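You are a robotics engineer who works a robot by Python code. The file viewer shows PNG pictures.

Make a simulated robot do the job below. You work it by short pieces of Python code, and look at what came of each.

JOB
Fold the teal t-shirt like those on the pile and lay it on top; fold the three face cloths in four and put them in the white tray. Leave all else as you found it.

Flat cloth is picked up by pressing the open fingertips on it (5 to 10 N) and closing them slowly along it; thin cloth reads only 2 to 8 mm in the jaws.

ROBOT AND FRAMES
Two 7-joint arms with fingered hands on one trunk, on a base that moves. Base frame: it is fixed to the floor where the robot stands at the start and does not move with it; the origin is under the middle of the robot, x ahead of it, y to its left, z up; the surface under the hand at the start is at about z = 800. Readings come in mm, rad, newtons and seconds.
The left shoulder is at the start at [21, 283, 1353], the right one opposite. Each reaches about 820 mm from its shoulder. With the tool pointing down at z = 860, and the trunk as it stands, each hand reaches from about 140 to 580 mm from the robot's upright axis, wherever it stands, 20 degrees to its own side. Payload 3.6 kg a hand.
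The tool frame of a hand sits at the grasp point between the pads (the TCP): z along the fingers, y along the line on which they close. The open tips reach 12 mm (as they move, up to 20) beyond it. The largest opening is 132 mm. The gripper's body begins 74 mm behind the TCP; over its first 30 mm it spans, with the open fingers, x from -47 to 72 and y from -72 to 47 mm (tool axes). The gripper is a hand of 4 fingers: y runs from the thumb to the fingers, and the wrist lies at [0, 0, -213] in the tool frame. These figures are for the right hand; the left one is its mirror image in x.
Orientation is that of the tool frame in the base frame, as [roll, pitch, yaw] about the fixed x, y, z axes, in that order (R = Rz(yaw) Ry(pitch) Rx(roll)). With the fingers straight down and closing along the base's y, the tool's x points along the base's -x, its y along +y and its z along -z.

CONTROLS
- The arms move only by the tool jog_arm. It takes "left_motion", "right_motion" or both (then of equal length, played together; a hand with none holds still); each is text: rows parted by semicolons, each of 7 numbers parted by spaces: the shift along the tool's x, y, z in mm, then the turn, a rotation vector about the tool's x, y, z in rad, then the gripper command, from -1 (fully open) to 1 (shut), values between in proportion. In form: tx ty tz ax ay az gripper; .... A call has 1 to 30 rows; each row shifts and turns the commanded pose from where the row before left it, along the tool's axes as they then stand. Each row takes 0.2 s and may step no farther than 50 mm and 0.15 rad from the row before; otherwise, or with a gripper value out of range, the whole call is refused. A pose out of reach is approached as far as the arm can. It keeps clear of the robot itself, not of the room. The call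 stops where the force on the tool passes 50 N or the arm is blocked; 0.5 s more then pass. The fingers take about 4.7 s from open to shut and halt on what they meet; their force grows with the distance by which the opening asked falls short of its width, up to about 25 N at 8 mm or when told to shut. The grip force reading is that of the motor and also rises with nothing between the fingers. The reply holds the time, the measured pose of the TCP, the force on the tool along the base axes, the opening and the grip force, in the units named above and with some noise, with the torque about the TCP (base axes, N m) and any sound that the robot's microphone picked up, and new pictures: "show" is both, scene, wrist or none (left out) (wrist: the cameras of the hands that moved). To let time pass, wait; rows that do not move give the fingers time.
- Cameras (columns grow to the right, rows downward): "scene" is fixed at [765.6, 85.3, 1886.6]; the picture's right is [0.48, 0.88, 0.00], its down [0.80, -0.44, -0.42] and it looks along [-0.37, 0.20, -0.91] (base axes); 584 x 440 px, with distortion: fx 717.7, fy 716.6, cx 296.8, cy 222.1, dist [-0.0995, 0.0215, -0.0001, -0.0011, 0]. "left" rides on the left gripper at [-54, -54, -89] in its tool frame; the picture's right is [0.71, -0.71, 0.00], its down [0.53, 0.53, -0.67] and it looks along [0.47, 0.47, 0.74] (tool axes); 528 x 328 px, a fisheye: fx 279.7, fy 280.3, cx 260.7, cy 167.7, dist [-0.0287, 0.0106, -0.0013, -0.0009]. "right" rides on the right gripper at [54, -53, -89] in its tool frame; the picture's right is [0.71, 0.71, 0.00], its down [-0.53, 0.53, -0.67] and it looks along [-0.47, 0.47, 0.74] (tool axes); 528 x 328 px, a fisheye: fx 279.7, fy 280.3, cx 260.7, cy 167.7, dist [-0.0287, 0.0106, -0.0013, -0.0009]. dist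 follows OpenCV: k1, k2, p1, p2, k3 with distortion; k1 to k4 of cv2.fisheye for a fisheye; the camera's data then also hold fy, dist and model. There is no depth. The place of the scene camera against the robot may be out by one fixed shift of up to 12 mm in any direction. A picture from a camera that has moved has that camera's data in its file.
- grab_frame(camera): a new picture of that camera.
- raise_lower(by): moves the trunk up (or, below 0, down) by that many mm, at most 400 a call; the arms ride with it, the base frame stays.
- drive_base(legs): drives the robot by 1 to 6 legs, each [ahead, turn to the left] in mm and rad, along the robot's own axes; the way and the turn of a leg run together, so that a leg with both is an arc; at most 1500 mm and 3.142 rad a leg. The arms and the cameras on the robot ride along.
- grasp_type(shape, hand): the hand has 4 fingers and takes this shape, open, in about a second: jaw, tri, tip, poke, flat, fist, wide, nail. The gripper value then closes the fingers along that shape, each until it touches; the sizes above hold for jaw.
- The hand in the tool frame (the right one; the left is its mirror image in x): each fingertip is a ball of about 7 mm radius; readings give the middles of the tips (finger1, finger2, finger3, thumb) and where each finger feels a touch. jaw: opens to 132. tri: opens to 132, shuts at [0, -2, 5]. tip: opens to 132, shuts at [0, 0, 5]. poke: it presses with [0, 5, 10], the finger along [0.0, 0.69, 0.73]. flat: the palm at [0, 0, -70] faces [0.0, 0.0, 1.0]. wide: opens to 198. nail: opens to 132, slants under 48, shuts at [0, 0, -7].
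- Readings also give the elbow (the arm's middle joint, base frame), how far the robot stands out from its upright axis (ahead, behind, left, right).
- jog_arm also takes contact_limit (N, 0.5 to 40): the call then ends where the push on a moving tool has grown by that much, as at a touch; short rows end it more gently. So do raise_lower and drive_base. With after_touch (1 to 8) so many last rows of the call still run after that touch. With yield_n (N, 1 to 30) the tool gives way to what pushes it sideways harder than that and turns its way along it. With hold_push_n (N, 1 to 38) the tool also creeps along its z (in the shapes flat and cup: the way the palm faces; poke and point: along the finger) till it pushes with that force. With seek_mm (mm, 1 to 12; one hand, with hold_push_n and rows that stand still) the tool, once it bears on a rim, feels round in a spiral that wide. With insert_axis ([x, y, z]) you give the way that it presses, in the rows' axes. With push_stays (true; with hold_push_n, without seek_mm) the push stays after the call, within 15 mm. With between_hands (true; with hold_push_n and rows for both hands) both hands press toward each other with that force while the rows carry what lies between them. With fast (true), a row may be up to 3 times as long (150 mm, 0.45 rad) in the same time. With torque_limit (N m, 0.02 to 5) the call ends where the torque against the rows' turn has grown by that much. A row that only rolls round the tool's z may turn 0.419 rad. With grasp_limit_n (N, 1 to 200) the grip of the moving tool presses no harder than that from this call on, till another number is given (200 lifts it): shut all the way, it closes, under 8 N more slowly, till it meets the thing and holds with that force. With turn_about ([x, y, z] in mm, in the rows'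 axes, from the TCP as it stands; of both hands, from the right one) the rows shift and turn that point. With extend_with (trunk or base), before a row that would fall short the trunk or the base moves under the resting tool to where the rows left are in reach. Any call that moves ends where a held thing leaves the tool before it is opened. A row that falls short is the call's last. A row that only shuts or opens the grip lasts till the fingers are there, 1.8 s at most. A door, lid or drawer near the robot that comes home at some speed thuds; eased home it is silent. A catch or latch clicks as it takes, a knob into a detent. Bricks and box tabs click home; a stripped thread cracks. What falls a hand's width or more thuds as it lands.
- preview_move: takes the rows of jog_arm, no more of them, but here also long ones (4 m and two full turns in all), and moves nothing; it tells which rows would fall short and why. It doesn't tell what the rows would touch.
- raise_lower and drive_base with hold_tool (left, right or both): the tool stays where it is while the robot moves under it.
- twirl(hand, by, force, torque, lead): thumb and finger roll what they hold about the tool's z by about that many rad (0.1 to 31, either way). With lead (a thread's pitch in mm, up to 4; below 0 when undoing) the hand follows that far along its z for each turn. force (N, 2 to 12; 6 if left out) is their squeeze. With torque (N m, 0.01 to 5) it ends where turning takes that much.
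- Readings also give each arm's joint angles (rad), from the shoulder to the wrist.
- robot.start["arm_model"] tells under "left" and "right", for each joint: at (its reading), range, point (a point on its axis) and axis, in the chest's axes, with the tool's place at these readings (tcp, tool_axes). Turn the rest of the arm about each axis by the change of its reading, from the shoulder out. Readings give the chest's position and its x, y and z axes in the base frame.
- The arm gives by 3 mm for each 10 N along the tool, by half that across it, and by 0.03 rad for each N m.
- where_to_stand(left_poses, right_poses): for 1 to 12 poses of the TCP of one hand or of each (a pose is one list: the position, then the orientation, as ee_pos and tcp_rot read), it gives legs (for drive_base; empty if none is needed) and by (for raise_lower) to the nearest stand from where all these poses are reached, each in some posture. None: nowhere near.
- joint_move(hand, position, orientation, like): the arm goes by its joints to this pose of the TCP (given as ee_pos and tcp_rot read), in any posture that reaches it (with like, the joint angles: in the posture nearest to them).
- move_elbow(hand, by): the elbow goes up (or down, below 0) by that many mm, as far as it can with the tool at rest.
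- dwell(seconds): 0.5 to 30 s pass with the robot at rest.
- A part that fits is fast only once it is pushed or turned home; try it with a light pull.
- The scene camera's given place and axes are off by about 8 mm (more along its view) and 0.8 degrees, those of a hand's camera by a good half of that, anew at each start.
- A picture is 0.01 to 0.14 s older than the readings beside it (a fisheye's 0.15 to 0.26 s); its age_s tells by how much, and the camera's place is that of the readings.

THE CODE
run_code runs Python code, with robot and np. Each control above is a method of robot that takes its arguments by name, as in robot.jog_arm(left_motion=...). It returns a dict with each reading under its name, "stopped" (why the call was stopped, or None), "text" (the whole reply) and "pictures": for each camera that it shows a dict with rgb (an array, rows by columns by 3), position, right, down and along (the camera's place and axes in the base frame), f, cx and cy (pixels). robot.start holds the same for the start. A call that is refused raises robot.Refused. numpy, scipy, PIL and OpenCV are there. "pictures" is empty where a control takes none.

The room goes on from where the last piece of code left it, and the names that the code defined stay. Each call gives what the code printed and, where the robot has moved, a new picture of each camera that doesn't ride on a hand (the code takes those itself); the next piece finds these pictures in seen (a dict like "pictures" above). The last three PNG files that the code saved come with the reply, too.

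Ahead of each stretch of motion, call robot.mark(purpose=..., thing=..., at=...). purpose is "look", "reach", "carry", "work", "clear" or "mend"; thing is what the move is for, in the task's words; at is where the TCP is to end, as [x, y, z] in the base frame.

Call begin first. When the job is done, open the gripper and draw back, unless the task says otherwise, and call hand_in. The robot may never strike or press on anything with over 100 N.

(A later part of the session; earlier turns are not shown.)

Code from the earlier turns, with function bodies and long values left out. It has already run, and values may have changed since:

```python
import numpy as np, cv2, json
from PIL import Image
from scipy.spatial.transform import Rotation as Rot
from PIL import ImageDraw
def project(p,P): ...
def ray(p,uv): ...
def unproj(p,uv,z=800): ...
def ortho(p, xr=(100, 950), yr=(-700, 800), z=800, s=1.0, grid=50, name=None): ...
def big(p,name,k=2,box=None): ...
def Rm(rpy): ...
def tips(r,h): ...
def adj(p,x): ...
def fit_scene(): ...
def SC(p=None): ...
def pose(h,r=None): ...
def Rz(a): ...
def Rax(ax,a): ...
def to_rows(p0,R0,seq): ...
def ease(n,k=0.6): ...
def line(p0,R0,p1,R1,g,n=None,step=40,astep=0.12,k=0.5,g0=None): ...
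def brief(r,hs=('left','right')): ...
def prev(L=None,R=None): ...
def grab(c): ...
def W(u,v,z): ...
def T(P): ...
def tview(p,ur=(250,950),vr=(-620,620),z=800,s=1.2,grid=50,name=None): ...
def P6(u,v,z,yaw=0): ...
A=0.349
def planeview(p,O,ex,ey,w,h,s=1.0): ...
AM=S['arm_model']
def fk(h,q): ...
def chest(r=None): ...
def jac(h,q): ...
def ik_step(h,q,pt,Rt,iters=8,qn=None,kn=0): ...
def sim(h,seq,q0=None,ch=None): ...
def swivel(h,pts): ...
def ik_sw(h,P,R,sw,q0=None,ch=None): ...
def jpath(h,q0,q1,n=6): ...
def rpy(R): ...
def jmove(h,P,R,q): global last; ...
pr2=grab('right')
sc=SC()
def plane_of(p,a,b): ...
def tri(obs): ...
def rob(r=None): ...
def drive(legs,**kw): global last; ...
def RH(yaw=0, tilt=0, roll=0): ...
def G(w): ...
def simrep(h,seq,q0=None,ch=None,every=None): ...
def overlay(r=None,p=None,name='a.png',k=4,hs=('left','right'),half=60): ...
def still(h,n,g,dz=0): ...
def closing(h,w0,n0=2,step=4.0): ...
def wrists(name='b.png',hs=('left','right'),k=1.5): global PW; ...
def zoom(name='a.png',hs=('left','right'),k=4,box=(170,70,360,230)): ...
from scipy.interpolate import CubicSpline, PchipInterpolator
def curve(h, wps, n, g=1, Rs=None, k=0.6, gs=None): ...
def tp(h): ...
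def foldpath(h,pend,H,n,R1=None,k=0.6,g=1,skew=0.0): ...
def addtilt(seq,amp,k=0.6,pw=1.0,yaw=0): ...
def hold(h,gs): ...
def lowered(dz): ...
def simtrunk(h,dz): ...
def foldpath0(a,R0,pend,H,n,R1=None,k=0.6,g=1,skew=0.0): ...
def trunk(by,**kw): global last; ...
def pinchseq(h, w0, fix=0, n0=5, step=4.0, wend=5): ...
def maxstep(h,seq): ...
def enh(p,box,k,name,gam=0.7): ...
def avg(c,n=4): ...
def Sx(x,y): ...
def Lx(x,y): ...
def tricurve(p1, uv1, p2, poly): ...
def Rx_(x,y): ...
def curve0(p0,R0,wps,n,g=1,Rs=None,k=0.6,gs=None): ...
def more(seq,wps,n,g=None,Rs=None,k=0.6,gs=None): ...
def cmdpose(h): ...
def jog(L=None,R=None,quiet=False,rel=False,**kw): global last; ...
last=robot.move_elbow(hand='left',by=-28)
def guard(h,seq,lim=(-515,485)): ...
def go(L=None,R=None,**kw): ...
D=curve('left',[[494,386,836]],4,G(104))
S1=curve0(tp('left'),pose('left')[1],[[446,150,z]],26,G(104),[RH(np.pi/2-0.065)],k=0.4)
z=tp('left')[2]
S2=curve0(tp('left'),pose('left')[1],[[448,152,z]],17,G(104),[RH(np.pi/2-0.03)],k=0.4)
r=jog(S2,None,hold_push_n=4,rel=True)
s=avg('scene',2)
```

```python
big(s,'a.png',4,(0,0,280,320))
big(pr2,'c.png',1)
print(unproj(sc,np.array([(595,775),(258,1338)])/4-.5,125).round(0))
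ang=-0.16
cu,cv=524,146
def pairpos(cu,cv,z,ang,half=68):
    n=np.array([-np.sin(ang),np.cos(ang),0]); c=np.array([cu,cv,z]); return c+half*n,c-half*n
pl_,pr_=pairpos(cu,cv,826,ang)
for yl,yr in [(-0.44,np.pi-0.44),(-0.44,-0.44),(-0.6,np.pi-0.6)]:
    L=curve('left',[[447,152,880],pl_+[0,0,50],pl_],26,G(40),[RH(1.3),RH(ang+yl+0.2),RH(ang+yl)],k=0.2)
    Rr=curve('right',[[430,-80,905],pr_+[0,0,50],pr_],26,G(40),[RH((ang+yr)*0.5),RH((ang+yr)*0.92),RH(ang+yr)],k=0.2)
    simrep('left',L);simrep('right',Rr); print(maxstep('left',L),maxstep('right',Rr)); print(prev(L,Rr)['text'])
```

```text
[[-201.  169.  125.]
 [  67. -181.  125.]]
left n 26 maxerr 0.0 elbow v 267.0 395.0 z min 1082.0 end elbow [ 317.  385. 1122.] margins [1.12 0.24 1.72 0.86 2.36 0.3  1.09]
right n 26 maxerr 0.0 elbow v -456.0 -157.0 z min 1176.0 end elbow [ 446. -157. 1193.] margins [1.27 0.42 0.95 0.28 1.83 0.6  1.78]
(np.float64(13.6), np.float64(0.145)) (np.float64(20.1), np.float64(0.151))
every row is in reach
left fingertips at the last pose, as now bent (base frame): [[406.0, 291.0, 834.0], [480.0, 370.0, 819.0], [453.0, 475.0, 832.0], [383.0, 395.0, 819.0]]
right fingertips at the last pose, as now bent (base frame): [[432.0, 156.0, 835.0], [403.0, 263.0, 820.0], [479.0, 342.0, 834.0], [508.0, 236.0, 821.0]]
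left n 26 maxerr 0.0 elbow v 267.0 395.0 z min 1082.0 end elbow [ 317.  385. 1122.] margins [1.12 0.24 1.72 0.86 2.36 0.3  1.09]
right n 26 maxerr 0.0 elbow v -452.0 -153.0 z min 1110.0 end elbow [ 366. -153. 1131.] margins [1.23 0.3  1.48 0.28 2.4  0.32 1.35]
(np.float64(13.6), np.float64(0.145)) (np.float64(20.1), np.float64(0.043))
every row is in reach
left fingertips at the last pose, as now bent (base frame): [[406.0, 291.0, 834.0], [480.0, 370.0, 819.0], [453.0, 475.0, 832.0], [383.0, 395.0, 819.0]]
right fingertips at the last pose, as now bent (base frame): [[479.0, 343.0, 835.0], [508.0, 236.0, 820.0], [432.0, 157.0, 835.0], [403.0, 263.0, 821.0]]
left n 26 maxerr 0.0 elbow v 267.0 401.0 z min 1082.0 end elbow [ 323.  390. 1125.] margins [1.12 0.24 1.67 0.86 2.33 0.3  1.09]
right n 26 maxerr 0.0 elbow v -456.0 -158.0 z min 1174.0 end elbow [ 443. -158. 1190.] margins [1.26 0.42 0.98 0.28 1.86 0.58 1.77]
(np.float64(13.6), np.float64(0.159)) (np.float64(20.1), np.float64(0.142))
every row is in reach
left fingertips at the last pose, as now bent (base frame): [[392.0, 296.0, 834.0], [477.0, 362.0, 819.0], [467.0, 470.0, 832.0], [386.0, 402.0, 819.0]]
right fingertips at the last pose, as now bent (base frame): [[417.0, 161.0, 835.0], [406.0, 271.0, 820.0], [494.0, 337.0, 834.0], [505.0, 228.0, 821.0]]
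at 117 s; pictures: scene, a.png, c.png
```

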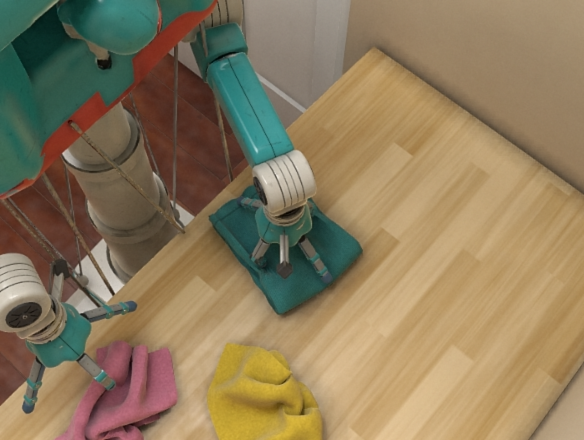

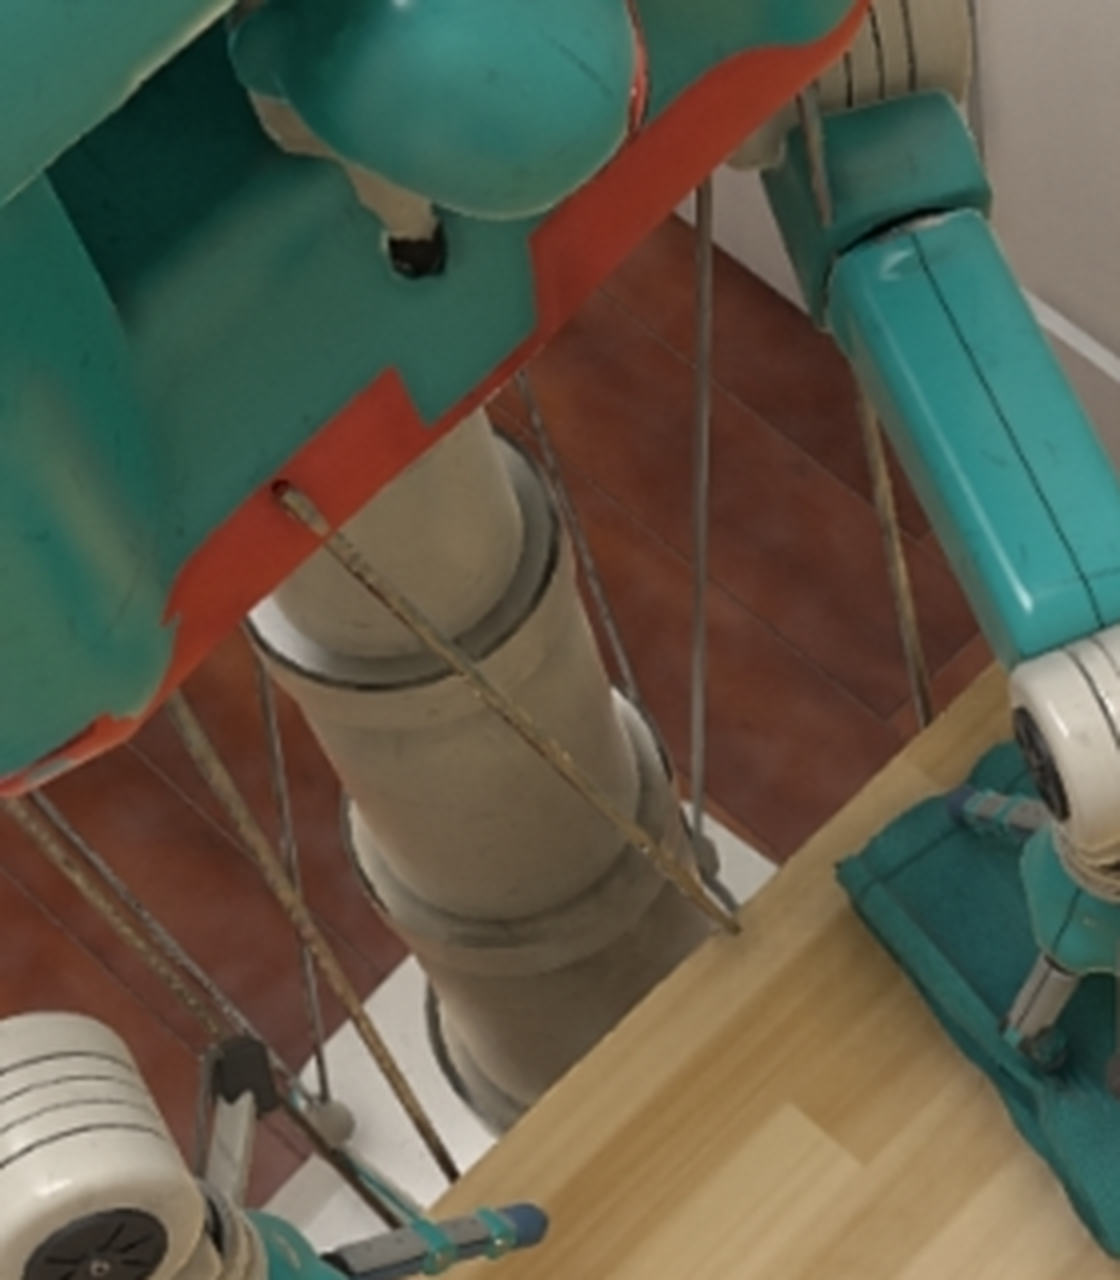

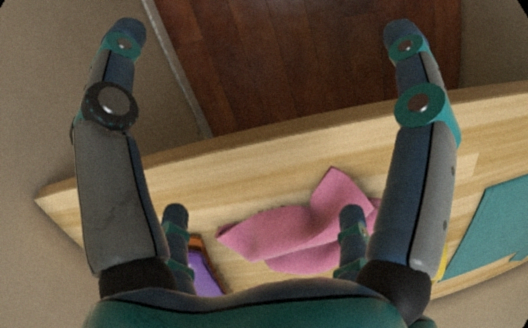

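```python
robot.mark(purpose='work',thing='teal t-shirt: smooth the packet',at=last['left_ee_pos'])
l=tp('left')
L=[(W(*(l+[0,0,dz])),pose('left')[1],G(w)) for dz,w in [(-1,112),(-1,118),(0,120),(1,120),(3,120)]]
r=go(L,None); print(r['left_fingertips'])
yl,yr=-0.48,np.pi-0.48
robot.mark(purpose='reach',thing='teal t-shirt, folded edge',at=[float(x) for x in W(*pl_)])
L=curve('left',[[447,152,868],[490,190,888],pl_+[0,0,46]],28,G(44),[RH(1.42),RH(0.5),RH(ang+yl)],k=0.2,gs=[G(120)]*5+[G(44)]*23)
Rr=curve('right',[[440,-90,905],pr_+[0,0,46]],28,G(44),[RH((ang+yr)*0.42),RH(ang+yr)],k=0.2)
print(maxstep('left',L),maxstep('right',Rr))
r=go(L,Rr)
wrists(); s=avg('scene',2); tview(s,ur=(280,700),vr=(-50,450),s=2.4,z=815,name='c.png')
```

```text
t 119.3 stopped: None
  left [447.4 152.3 827.6] F [0.1 0.7 1.4] open 111.1 gf 4.3 elbow [ 186.  266. 1086.]
[[-87.0, -0.3, -2.4], [-0.6, 50.5, 7.8], [89.6, 0.2, -4.0], [-0.1, -54.6, 8.4]]
(np.float64(7.9), np.float64(0.127)) (np.float64(12.1), np.float64(0.106))
t 126.1 stopped: None
  left [534.7 213.  871.3] F [ 0.2 -0.1 -0.3] open 43.8 gf 0.0 elbow [ 317.  401. 1125.]
  right [513.5  79.4 871.7] F [-0.2  0.1  0.3] open 44.0 gf 0.1 elbow [ 467. -177. 1212.]
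at 126 s; pictures: scene, b.png, c.png
```

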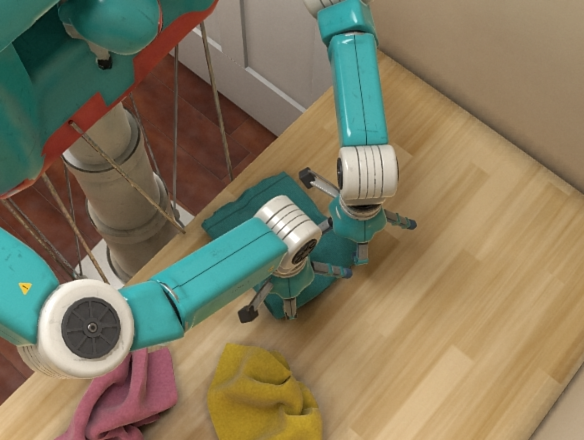

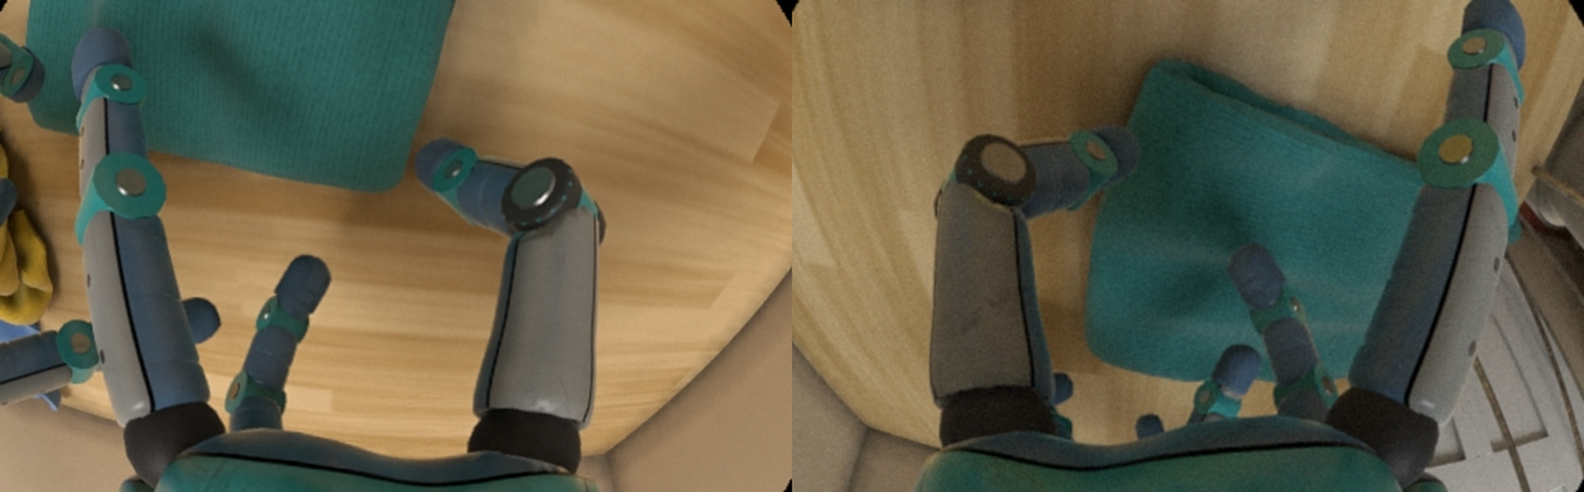

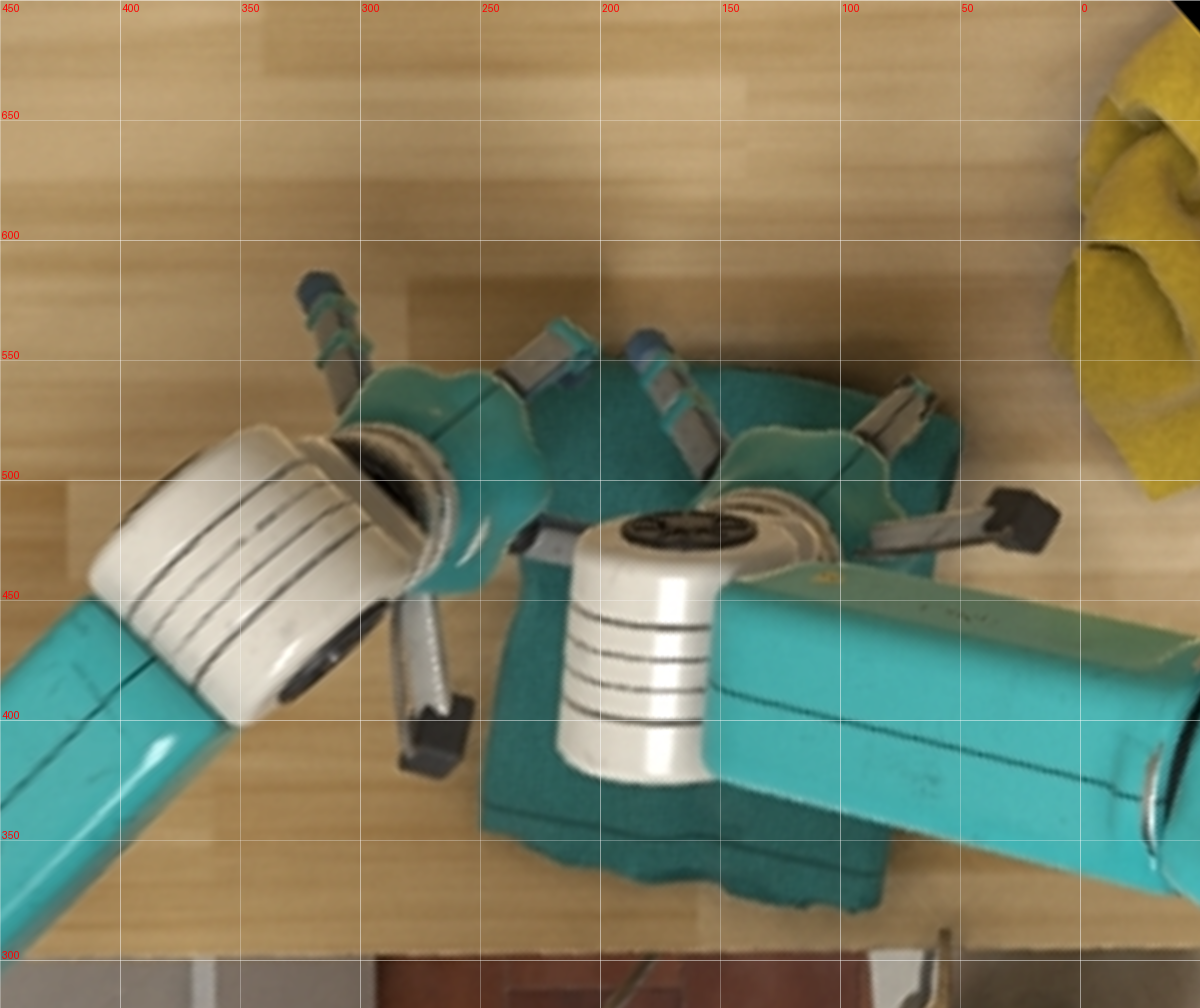

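```python
def maps(ps,ur,vr,z,s=2.5,grid=20,name='a.png',marks=None,gam=0.75):
    ims=[]
    for p in ps:
        tview(p,ur=ur,vr=vr,z=z,s=s,grid=grid,name='_t.png'); I=Image.open('_t.png').convert('RGB')
        a=np.array(I).astype(float); I=Image.fromarray((255*(a/max(np.percentile(a,99),150)).clip(0,1)**gam).astype(np.uint8)); d=ImageDraw.Draw(I)
        for m in (marks if marks is not None else []):
            x,y=(vr[1]-m[1])*s,(ur[1]-m[0])*s; d.ellipse([x-7*s,y-7*s,x+7*s,y+7*s],outline='red')
        ims.append(np.array(I))
    import os; os.remove('_t.png')
    Image.fromarray(np.hstack(ims)).save(name)
mk=np.vstack([T(tips(last,h))[[1,3]] for h in ('left','right')]); print(mk.round(0))
maps([PW['left'],PW['right']],(420,620),(10,280),814,s=2.8,marks=mk)
```

```text
[[557. 197. 866.]
 [512. 230. 866.]
 [491.  96. 868.]
 [536.  63. 867.]]
at 126 s; pictures: a.png
```

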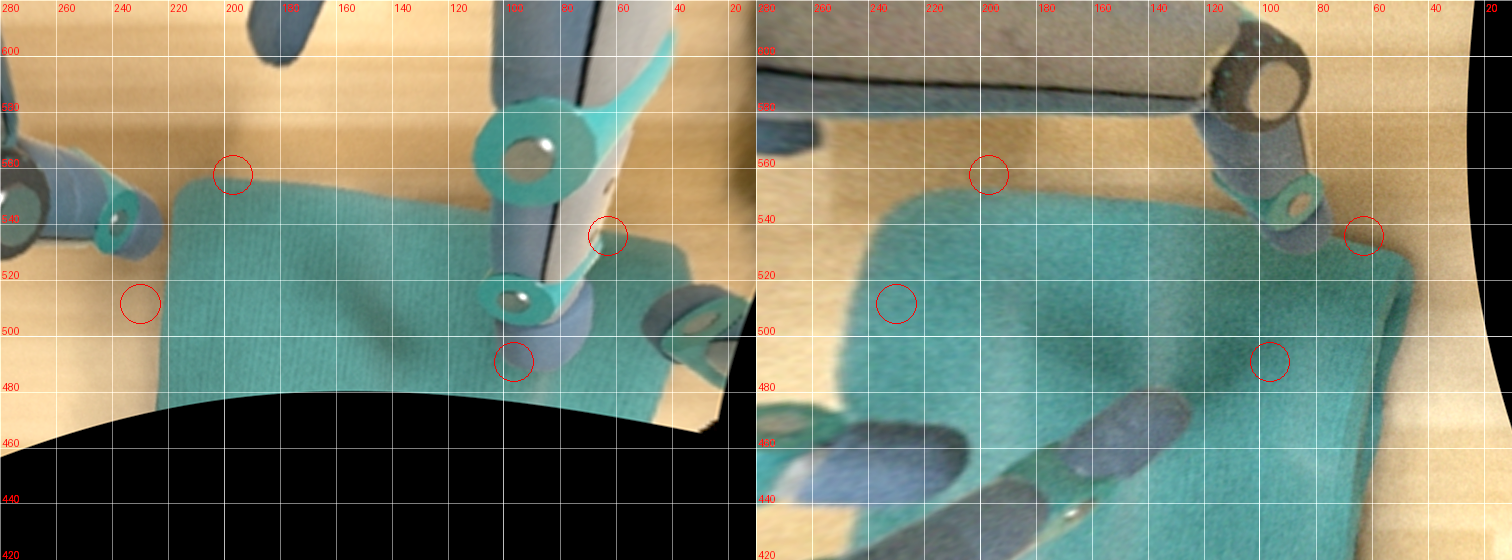

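```python
YL,YR=ang+yl,ang+yr
L=curve('left',[[543,191,852],[543,190,830]],6,G(44),[RH(YL,-0.08),RH(YL,-0.1)])
Rr=curve('right',[[526,61,852],[526,60,830]],6,G(44),[RH(YR,0.08),RH(YR,0.1)])
simrep('left',L); q=simrep('right',Rr); print(q.round(2)); 
simrep('right',Rr+[(W(526,60,812),Rr[-1][1],0)])
print(prev(L+[(W(543,190,812),L[-1][1],0)],Rr+[(W(526,60,812),Rr[-1][1],0)])['text'])
```

```text
left n 6 maxerr 0.0 elbow v 348.0 392.0 z min 1126.0 end elbow [ 345.  348. 1133.] margins [1.61 0.54 1.71 1.04 2.34 0.49 2.88]
right n 6 maxerr 0.0 elbow v -191.0 -181.0 z min 1193.0 end elbow [ 453. -182. 1193.] margins [2.01 0.51 1.   0.96 1.73 0.85 1.74]
[ 0.89  0.1  -1.54  1.    1.13 -1.04 -1.26]
right n 7 maxerr 0.0 elbow v -191.0 -171.0 z min 1186.0 end elbow [ 443. -171. 1186.] margins [2.01 0.46 1.   0.86 1.73 0.85 1.69]
every row is in reach
left fingertips at the last pose, as now bent (base frame): [[420.0, 278.0, 816.0], [471.0, 356.0, 804.0], [473.0, 454.0, 819.0], [417.0, 372.0, 810.0]]
right fingertips at the last pose, as now bent (base frame): [[447.0, 143.0, 822.0], [447.0, 244.0, 810.0], [503.0, 328.0, 822.0], [501.0, 228.0, 804.0]]
at 126 s; pictures: scene
```

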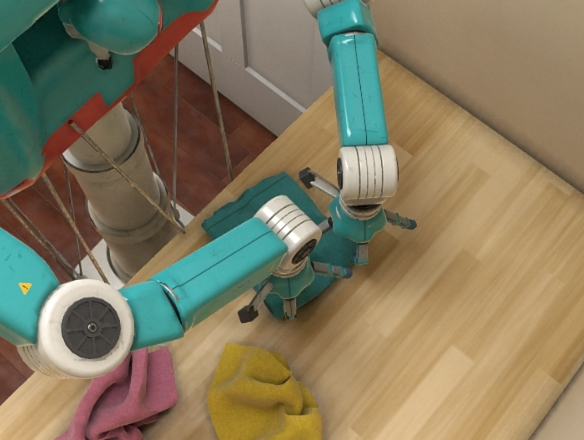

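```python
r=go(L,Rr)
r=jog(hold('left',[G(44)]*6),hold('right',[G(44)]*6),hold_push_n=7,rel=True)
wrists()
```

```text
t 127.8 stopped: None
  left [543. 190. 830.] F [ 0.3 -0.3  0.3] open 43.8 gf 0.1 elbow [ 344.  349. 1133.]
  right [525.9  59.7 830.2] F [ 0.2 -0.2  0.2] open 44.0 gf 0.0 elbow [ 453. -185. 1193.]
t 129.8 stopped: None
  left [541.8 190.6 819.8] F [ 0.5 -0.7  4.1] open 43.8 gf 0.0 elbow [ 345.  345. 1132.]
  right [524.9  60.4 819.6] F [ 0.4 -0.1  2.8] open 44.4 gf 0.1 elbow [ 448. -179. 1189.]
at 130 s; pictures: scene, b.png
```

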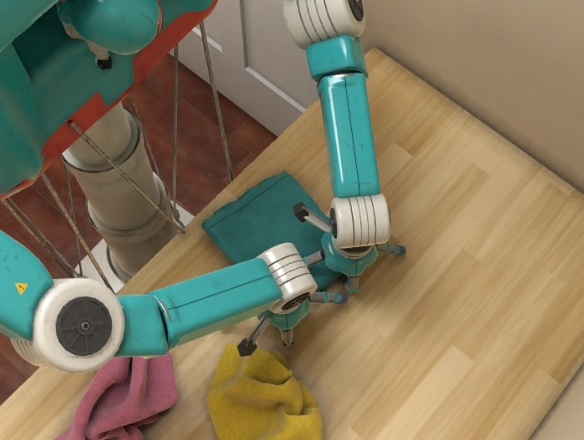

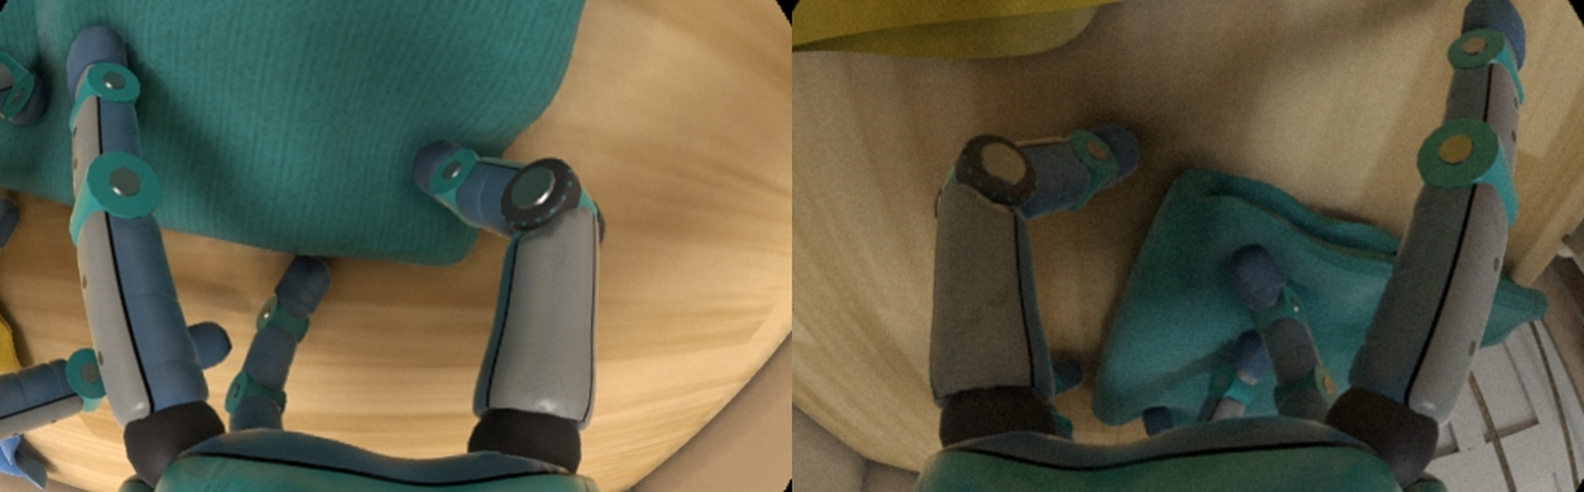

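```python
r=jog(pinchseq('left',44,-0.8,n0=3,wend=0),pinchseq('right',44,0.8,n0=3,wend=0),hold_push_n=7,rel=True)
for h in ('left','right'): print(r[h+'_fingertips'],r.get(h+'_touch'))
wrists(); zoom('c.png')
```

```text
t 133.5 stopped: None
  left [529.  199.1 817.5] F [ 1.5 -2.8  6.5] open 18.7 gf 25.3 elbow [ 332.  358. 1126.]
  right [512.1  71.2 815.5] F [1.1 0.4 7. ] open 17.6 gf 25.1 elbow [ 442. -169. 1185.]
[[-82.0, 0.0, 1.1], [-0.8, 7.4, -1.3], [76.9, 0.6, 4.1], [0.6, -9.0, 1.0]] None
[[78.1, 1.2, 2.5], [-0.4, 6.4, 0.2], [-77.8, 0.5, 3.1], [0.5, -9.0, 1.7]] None
at 134 s; pictures: scene, b.png, c.png
```

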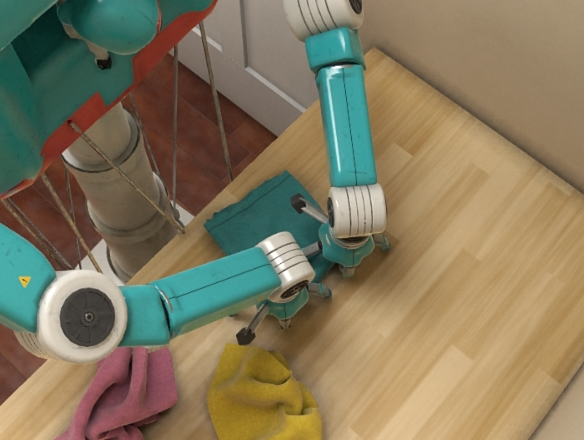

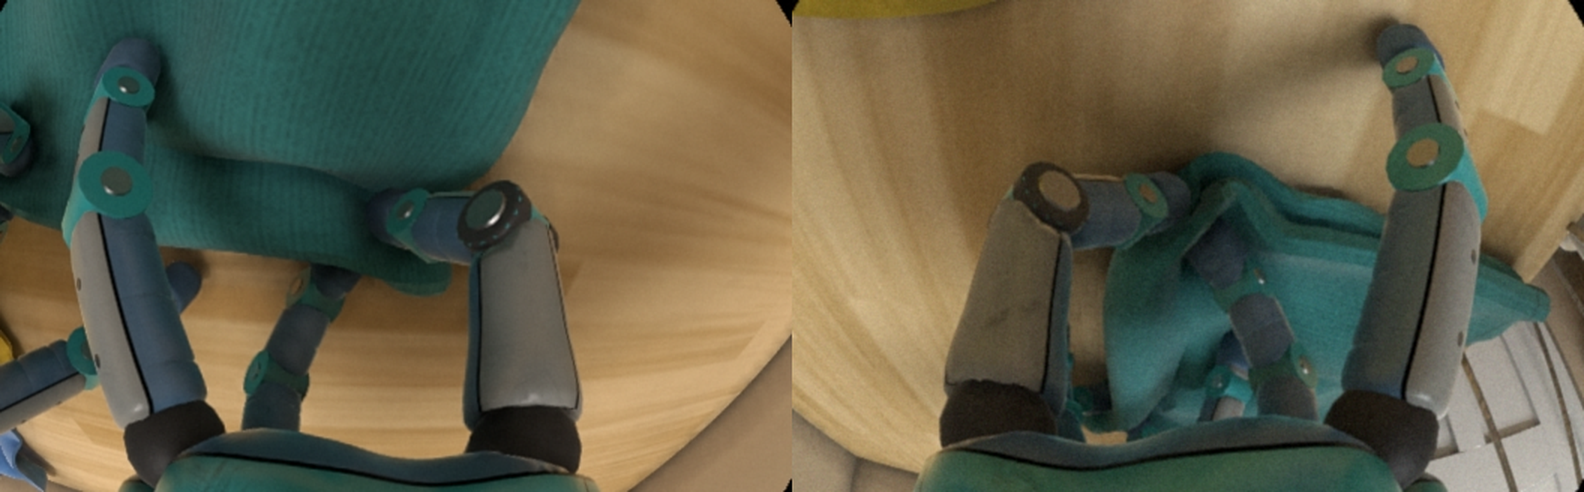

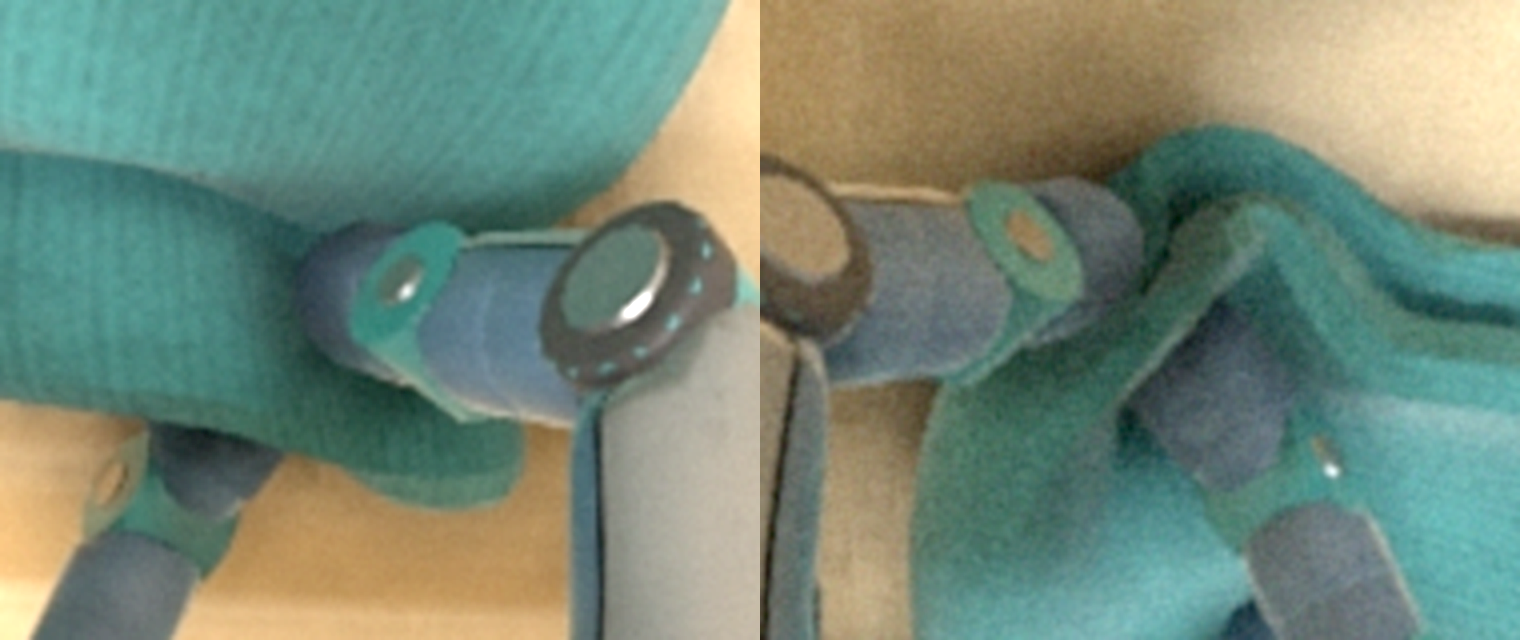

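```python
class Pair:
    def __init__(s):
        s.p={h:T(cmdpose(h)[0]) for h in ('left','right')}; s.R={h:pose(h)[1] for h in s.p}
        s.C=(s.p['left']+s.p['right'])/2; d=s.p['left']-s.p['right']; s.psi=np.arctan2(-d[0],d[1]); s.half=np.hypot(d[0],d[1])/2
    def at(s,h,u,v,z,psi,tau=0,rho=0,half=None):
        half=half or s.half; sg=1 if h=='left' else -1
        P=np.array([u,v,z])+sg*half*np.array([-np.sin(psi),np.cos(psi),0])
        return W(*P),Rz(A+psi)@Rax([0,1,0],-tau)@Rax([1,0,0],rho)@Rz(-A-s.psi)@s.R[h]
    def path(s,keys,n,g=1,k=0.5):
        K=np.array(keys,float); d=np.r_[0,np.cumsum(np.maximum(np.linalg.norm(np.diff(K[:,:3],axis=0),axis=1),1e-3))]; d/=d[-1]
        f=PchipInterpolator(d,K,axis=0); X=f(np.clip(ease(n,k),0,1))
        return [[s.at(h,*x)+(g,) for x in X] for h in ('left','right')]
def chest_at(u,v,h,z=None):
    cp,cR=chest(); return (np.r_[W(u,v,0)[:2],z or cp[2]],Rz(A+h))
def ride(P,R,st0,st1):
    d=st1[2]-st0[2]; return W(st1[0],st1[1],0)+Rz(d)@(P-W(st0[0],st0[1],0)),Rz(d)@R
def handpts(h,P,R,side=78):
    sx=-1 if h=='left' else 1
    loc=np.array([[54*sx*1.12,-60,-89],[side+7,0,3],[-side-7,0,3],[0,60,-45],[0,-60,-45]])
    pts=T(P+loc@R.T); w=T(P-213*R[:,2]); return pts,w
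pp=Pair(); print(pp.C,pp.psi,pp.half)
lift=[[*pp.C,pp.psi,0,0],[516,135,860,pp.psi,0.05,0],[505,125,960,-0.05,0.45,0],[530,90,1040,0.1,0.8,0],[545,70,1078,0.2,0.9,0]]
L,Rr=pp.path(lift,20)
qL=simrep('left',L); qR=simrep('right',Rr); print(maxstep('left',L),maxstep('right',Rr),prev(L,Rr)['text'][:80])
st0=rob(); st1=(168,-140,-0.42)
for sw in (0.6,0.35,0.15):
    q,e,pts=ik_sw('right',Rr[-1][0],Rr[-1][1],sw,qR); cp,cR=chest(); print(sw,q.round(2),round(e,1),(cR.T@(pts[3]-cp)).round(0))
    Pc=[ride(s_[-1][0],s_[-1][1],st0,st1)[0] for s_ in (L,Rr)]; C=T((Pc[0]+Pc[1])/2); psi=0.2+st1[2]-st0[2]
    lay=[[*C,psi,0.9,0],[600,-400,1072,-0.16,0.85,0.15],[634,-443,1048,-0.1,0.8,0.2],[590,-442,1012,-0.1,0.75,0.2],[520,-438,960,-0.11,0.65,0.15],[462,-432,895,-0.13,0.55,0.08],[432,-429,862,-0.14,0.45,0.03]]
    L2,R2=pp.path(lay,30); ch=chest_at(*st1)
    simrep('left',L2,qL,ch); simrep('right',R2,q,ch)
    print(' min v of right hand',min(handpts('right',p,R)[0][:,1].min() for p,R,g in R2).round(),min(handpts('right',p,R)[1][1]-58 for p,R,g in R2).round(),C.round())
```

```text
[520.34485345 135.31896208 813.8       ] -0.13011751579917424 64.76269151679847
left n 20 maxerr 0.0 elbow v 348.0 422.0 z min 1107.0 end elbow [ 305.  348. 1111.] margins [1.45 0.54 1.49 0.42 2.36 0.1  2.34]
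right n 20 maxerr 0.0 elbow v -276.0 -173.0 z min 1186.0 end elbow [ 525. -276. 1332.] margins [1.67 0.47 0.76 0.31 1.78 0.42 1.78]
(np.float64(18.1), np.float64(0.087)) (np.float64(18.4), np.float64(0.087)) every row is in reach
left fingertips at the last pose, as now bent (base frame)
0.6 [ 0.24  0.24 -0.88  2.19 -0.24 -1.56 -1.82] 0.0 [ 117. -332. -293.]
left n 30 maxerr 21.0 elbow v -136.0 50.0 z min 1113.0 end elbow [ 379.  -97. 1165.] margins [1.59 0.02 1.39 0.5  2.47 0.1  1.88]
right n 30 maxerr 0.0 elbow v -601.0 -498.0 z min 1100.0 end elbow [  70. -568. 1123.] margins [1.29 0.66 1.72 0.33 2.09 0.48 0.6 ]
 min v of right hand -605.0 -604.0 [ 514. -301. 1078.]
0.35 [ 0.09  0.09 -0.76  2.18 -0.32 -1.49 -2.04] 0.0 [  70. -291. -308.]
left n 30 maxerr 21.0 elbow v -136.0 50.0 z min 1113.0 end elbow [ 379.  -97. 1165.] margins [1.59 0.02 1.39 0.5  2.47 0.1  1.88]
right n 30 maxerr 0.0 elbow v -556.0 -441.0 z min 1084.0 end elbow [  58. -516. 1099.] margins [1.18 0.51 1.84 0.34 2.2  0.53 0.43]
 min v of right hand -605.0 -604.0 [ 514. -301. 1078.]
0.15 [-0.02 -0.04 -0.68  2.18 -0.38 -1.43 -2.21] 0.0 [  36. -253. -310.]
left n 30 maxerr 21.0 elbow v -136.0 50.0 z min 1113.0 end elbow [ 379.  -97. 1165.] margins [1.59 0.02 1.39 0.5  2.47 0.1  1.88]
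right n 30 maxerr 0.0 elbow v -520.0 -393.0 z min 1081.0 end elbow [  57. -473. 1086.] margins [1.11 0.38 1.92 0.35 2.29 0.59 0.29]
 min v of right hand -605.0 -604.0 [ 514. -301. 1078.]
at 134 s; pictures: scene
```

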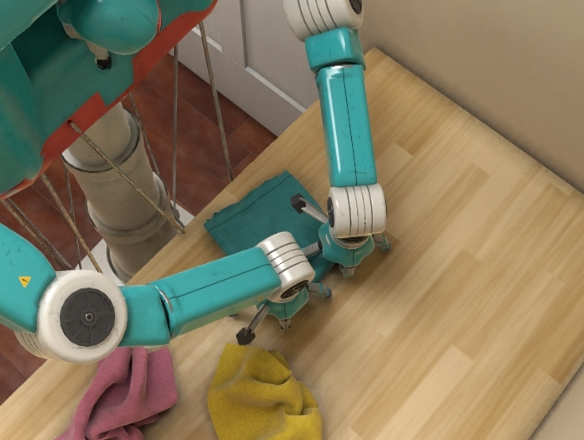

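```python
def ik_step(h,q,pt,Rt,iters=10):
    q=np.array(q,float); rg=np.array(AM[h]['range']).copy(); rg[:,0]+=0.04; rg[:,1]-=0.04; rg[1,0]=min(-0.2,q[1])
    for it in range(iters):
        p,R,pts,J=jac(h,q)
        e=np.r_[(pt-p)/300,Rot.from_matrix(Rt@R.T).as_rotvec()]
        if np.linalg.norm(e)<1e-4: break
        for _ in range(3):
            dq=J.T@np.linalg.solve(J@J.T+1e-4*np.eye(6),e)
            bad=((q<=rg[:,0]+1e-6)&(dq<-1e-9))|((q>=rg[:,1]-1e-6)&(dq>1e-9))
            if not bad.any(): break
            J[:,bad]=0
        m=np.abs(dq).max()
        if m>0.3: dq*=0.3/m
        q=np.clip(q+dq,rg[:,0],rg[:,1])
    p,R,pts,_=fk(h,q)
    return q,np.linalg.norm(pt-p),np.linalg.norm(Rot.from_matrix(Rt@R.T).as_rotvec()),pts
for st1 in [(168,-110,-0.5),(168,-120,-0.42),(168,-120,-0.3)]:
    q,e,pts=ik_sw('right',Rr[-1][0],Rr[-1][1],0.2,qR)
    Pc=[ride(s_[-1][0],s_[-1][1],st0,st1)[0] for s_ in (L,Rr)]; C=T((Pc[0]+Pc[1])/2); psi=0.2+st1[2]-st0[2]
    lay=[[*C,psi,0.9,0],[600,-400,1072,-0.16,0.85,-0.15],[634,-443,1048,-0.1,0.8,-0.2],[590,-442,1012,-0.1,0.75,-0.2],[520,-438,960,-0.11,0.65,-0.15],[462,-432,895,-0.13,0.55,-0.08],[432,-429,862,-0.14,0.45,-0.03]]
    L2,R2=pp.path(lay,30); ch=chest_at(*st1); print(st1)
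    simrep('left',L2,qL,ch); simrep('right',R2,q,ch)
    print(' left flex min',min(x[0][3] for x in sim('left',L2,qL,ch)).round(2),' min v of right hand',min(handpts('right',p,R)[0][:,1].min() for p,R,g in R2).round(),min(handpts('right',p,R)[1][1]-58 for p,R,g in R2).round(),C.round())
```

```text
(168, -110, -0.5)
left n 30 maxerr 64.7 elbow v -93.0 62.0 z min 1113.0 end elbow [ 438.  -65. 1168.] margins [1.58 0.2  1.   0.48 2.35 0.11 1.54]
right n 30 maxerr 0.0 elbow v -461.0 -367.0 z min 1081.0 end elbow [  60. -455. 1091.] margins [1.19 0.4  1.89 0.36 2.52 0.57 0.43]
 left flex min 0.87  min v of right hand -576.0 -544.0 [ 500. -298. 1078.]
(168, -120, -0.42)
left n 30 maxerr 102.1 elbow v -83.0 73.0 z min 1113.0 end elbow [ 447.  -66. 1186.] margins [1.58 0.2  0.97 0.49 2.34 0.12 1.56]
right n 30 maxerr 0.0 elbow v -473.0 -382.0 z min 1081.0 end elbow [  58. -468. 1090.] margins [1.14 0.4  1.89 0.35 2.51 0.57 0.47]
 left flex min 0.83  min v of right hand -576.0 -544.0 [ 514. -281. 1078.]
(168, -120, -0.3)
left n 30 maxerr 173.9 elbow v -58.0 102.0 z min 1113.0 end elbow [ 433.  -29. 1179.] margins [1.58 0.2  1.08 0.49 2.46 0.12 1.63]
right n 30 maxerr 0.0 elbow v -485.0 -389.0 z min 1080.0 end elbow [  58. -481. 1094.] margins [1.02 0.41 1.89 0.33 2.51 0.56 0.52]
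 left flex min 0.82  min v of right hand -577.0 -544.0 [ 531. -239. 1078.]
at 134 s; pictures: none, as the robot has not moved
```

```python
def evalstand(st1,psi_c,sw=0.35):
    lift=[[*pp.C,pp.psi,0,0],[516,135,860,pp.psi,0.05,0],[510,125,960,0.0,0.45,0],[535,100,1040,psi_c*0.7,0.8,0],[555,85,1078,psi_c,0.9,0]]
    L,Rr=pp.path(lift,20)
    qL=simrep('left',L); qR=simrep('right',Rr)
    q,e,pts=ik_sw('right',Rr[-1][0],Rr[-1][1],sw,qR); print(' elbow dz',(pts[3]-sim('right',Rr)[-1][3][3]).round(0),e)
    Pc=[ride(s_[-1][0],s_[-1][1],st0,st1)[0] for s_ in (L,Rr)]; C=T((Pc[0]+Pc[1])/2); psi=psi_c+st1[2]-st0[2]
    lay=[[*C,psi,0.9,0],[575,-410,1074,-0.2,0.85,-0.15],[634,-443,1048,-0.1,0.8,-0.2],[590,-442,1012,-0.1,0.75,-0.2],[520,-438,960,-0.11,0.65,-0.15],[462,-432,895,-0.13,0.55,-0.08],[432,-429,862,-0.14,0.45,-0.03]]
    L2,R2=pp.path(lay,30); ch=chest_at(*st1); print(st1,C.round(),psi)
    simrep('left',L2,qL,ch); simrep('right',R2,q,ch)
    o=sim('left',L2,qL,ch); print(' left q2',np.array([x[0][1] for x in o])[::3].round(2),'err',np.array([x[1] for x in o])[::3].round(0))
    return L,Rr
for st1 in [(160,-100,-0.7),(160,-100,-0.85),(150,-115,-0.8)]:
    evalstand(st1,0.25,0.6)
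```

```text
left n 20 maxerr 0.0 elbow v 355.0 417.0 z min 1107.0 end elbow [ 309.  355. 1113.] margins [1.45 0.56 1.51 0.43 2.36 0.08 2.31]
right n 20 maxerr 0.0 elbow v -274.0 -173.0 z min 1186.0 end elbow [ 525. -274. 1332.] margins [1.68 0.47 0.8  0.36 1.78 0.5  1.78]
 elbow dz [-198.  -64. -232.] 3.721922268782276e-13
(160, -100, -0.7) [ 466. -347. 1078.] -0.528
left n 30 maxerr 0.0 elbow v -86.0 16.0 z min 1115.0 end elbow [ 421.  -86. 1146.] margins [1.59 0.2  1.51 0.48 2.49 0.09 1.77]
right n 30 maxerr 0.0 elbow v -491.0 -436.0 z min 1103.0 end elbow [  65. -488. 1129.] margins [1.46 0.51 1.73 0.41 2.36 0.51 0.59]
 left q2 [ 0.15  0.13  0.11  0.08  0.06  0.   -0.07 -0.14 -0.2  -0.2 ] err [0. 0. 0. 0. 0. 0. 0. 0. 0. 0.]
left n 20 maxerr 0.0 elbow v 355.0 417.0 z min 1107.0 end elbow [ 309.  355. 1113.] margins [1.45 0.56 1.51 0.43 2.36 0.08 2.31]
right n 20 maxerr 0.0 elbow v -274.0 -173.0 z min 1186.0 end elbow [ 525. -274. 1332.] margins [1.68 0.47 0.8  0.36 1.78 0.5  1.78]
 elbow dz [-198.  -64. -232.] 3.721922268782276e-13
(160, -100, -0.85) [ 426. -390. 1078.] -0.6779999999999999
left n 30 maxerr 0.0 elbow v -75.0 -26.0 z min 1109.0 end elbow [ 405.  -75. 1114.] margins [1.51 0.23 1.54 0.46 2.48 0.08 1.9 ]
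right n 30 maxerr 0.0 elbow v -463.0 -415.0 z min 1103.0 end elbow [  69. -460. 1140.] margins [1.46 0.32 1.69 0.42 2.31 0.51 0.47]
 left q2 [ 0.16  0.17  0.18  0.19  0.19  0.13  0.05 -0.03 -0.09 -0.14] err [0. 0. 0. 0. 0. 0. 0. 0. 0. 0.]
left n 20 maxerr 0.0 elbow v 355.0 417.0 z min 1107.0 end elbow [ 309.  355. 1113.] margins [1.45 0.56 1.51 0.43 2.36 0.08 2.31]
right n 20 maxerr 0.0 elbow v -274.0 -173.0 z min 1186.0 end elbow [ 525. -274. 1332.] margins [1.68 0.47 0.8  0.36 1.78 0.5  1.78]
 elbow dz [-198.  -64. -232.] 3.721922268782276e-13
(150, -115, -0.8) [ 430. -391. 1078.] -0.6280000000000001
left n 30 maxerr 0.0 elbow v -74.0 -24.0 z min 1108.0 end elbow [ 395.  -74. 1112.] margins [1.51 0.24 1.54 0.46 2.49 0.09 1.93]
right n 30 maxerr 0.0 elbow v -478.0 -437.0 z min 1103.0 end elbow [  66. -476. 1134.] margins [1.46 0.34 1.7  0.42 2.36 0.51 0.54]
 left q2 [ 0.16  0.18  0.19  0.2   0.19  0.13  0.06 -0.02 -0.08 -0.13] err [0. 0. 0. 0. 0. 0. 0. 0. 0. 0.]
at 134 s; pictures: none, as the robot has not moved
```

```python
lift=[[*pp.C,pp.psi,0,0],[516,135,860,pp.psi,0.05,0],[510,125,960,0.0,0.45,0],[535,105,1040,0.2,0.8,0],[555,95,1078,0.3,0.9,0]]
L,Rr=pp.path(lift,24)
robot.mark(purpose='carry',thing='folded teal t-shirt to the pile',at=[float(x) for x in W(441,-365,862)])
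r=go(L,Rr)
wrists(); s=avg('scene',2); enh(s,(130,100,430,400),4,'a.png')
```

```text
t 139.7 stopped: None
  left [ 536.   156.2 1078. ] F [-0.5  2.6 -0.3] open 17.8 gf 24.9 elbow [ 295.  346. 1106.]
  right [ 574.5   32.7 1078.8] F [-0.9  0.3 -0.9] open 15.6 gf 25.2 elbow [ 526. -273. 1333.]
at 141 s; pictures: scene, b.png, a.png
```

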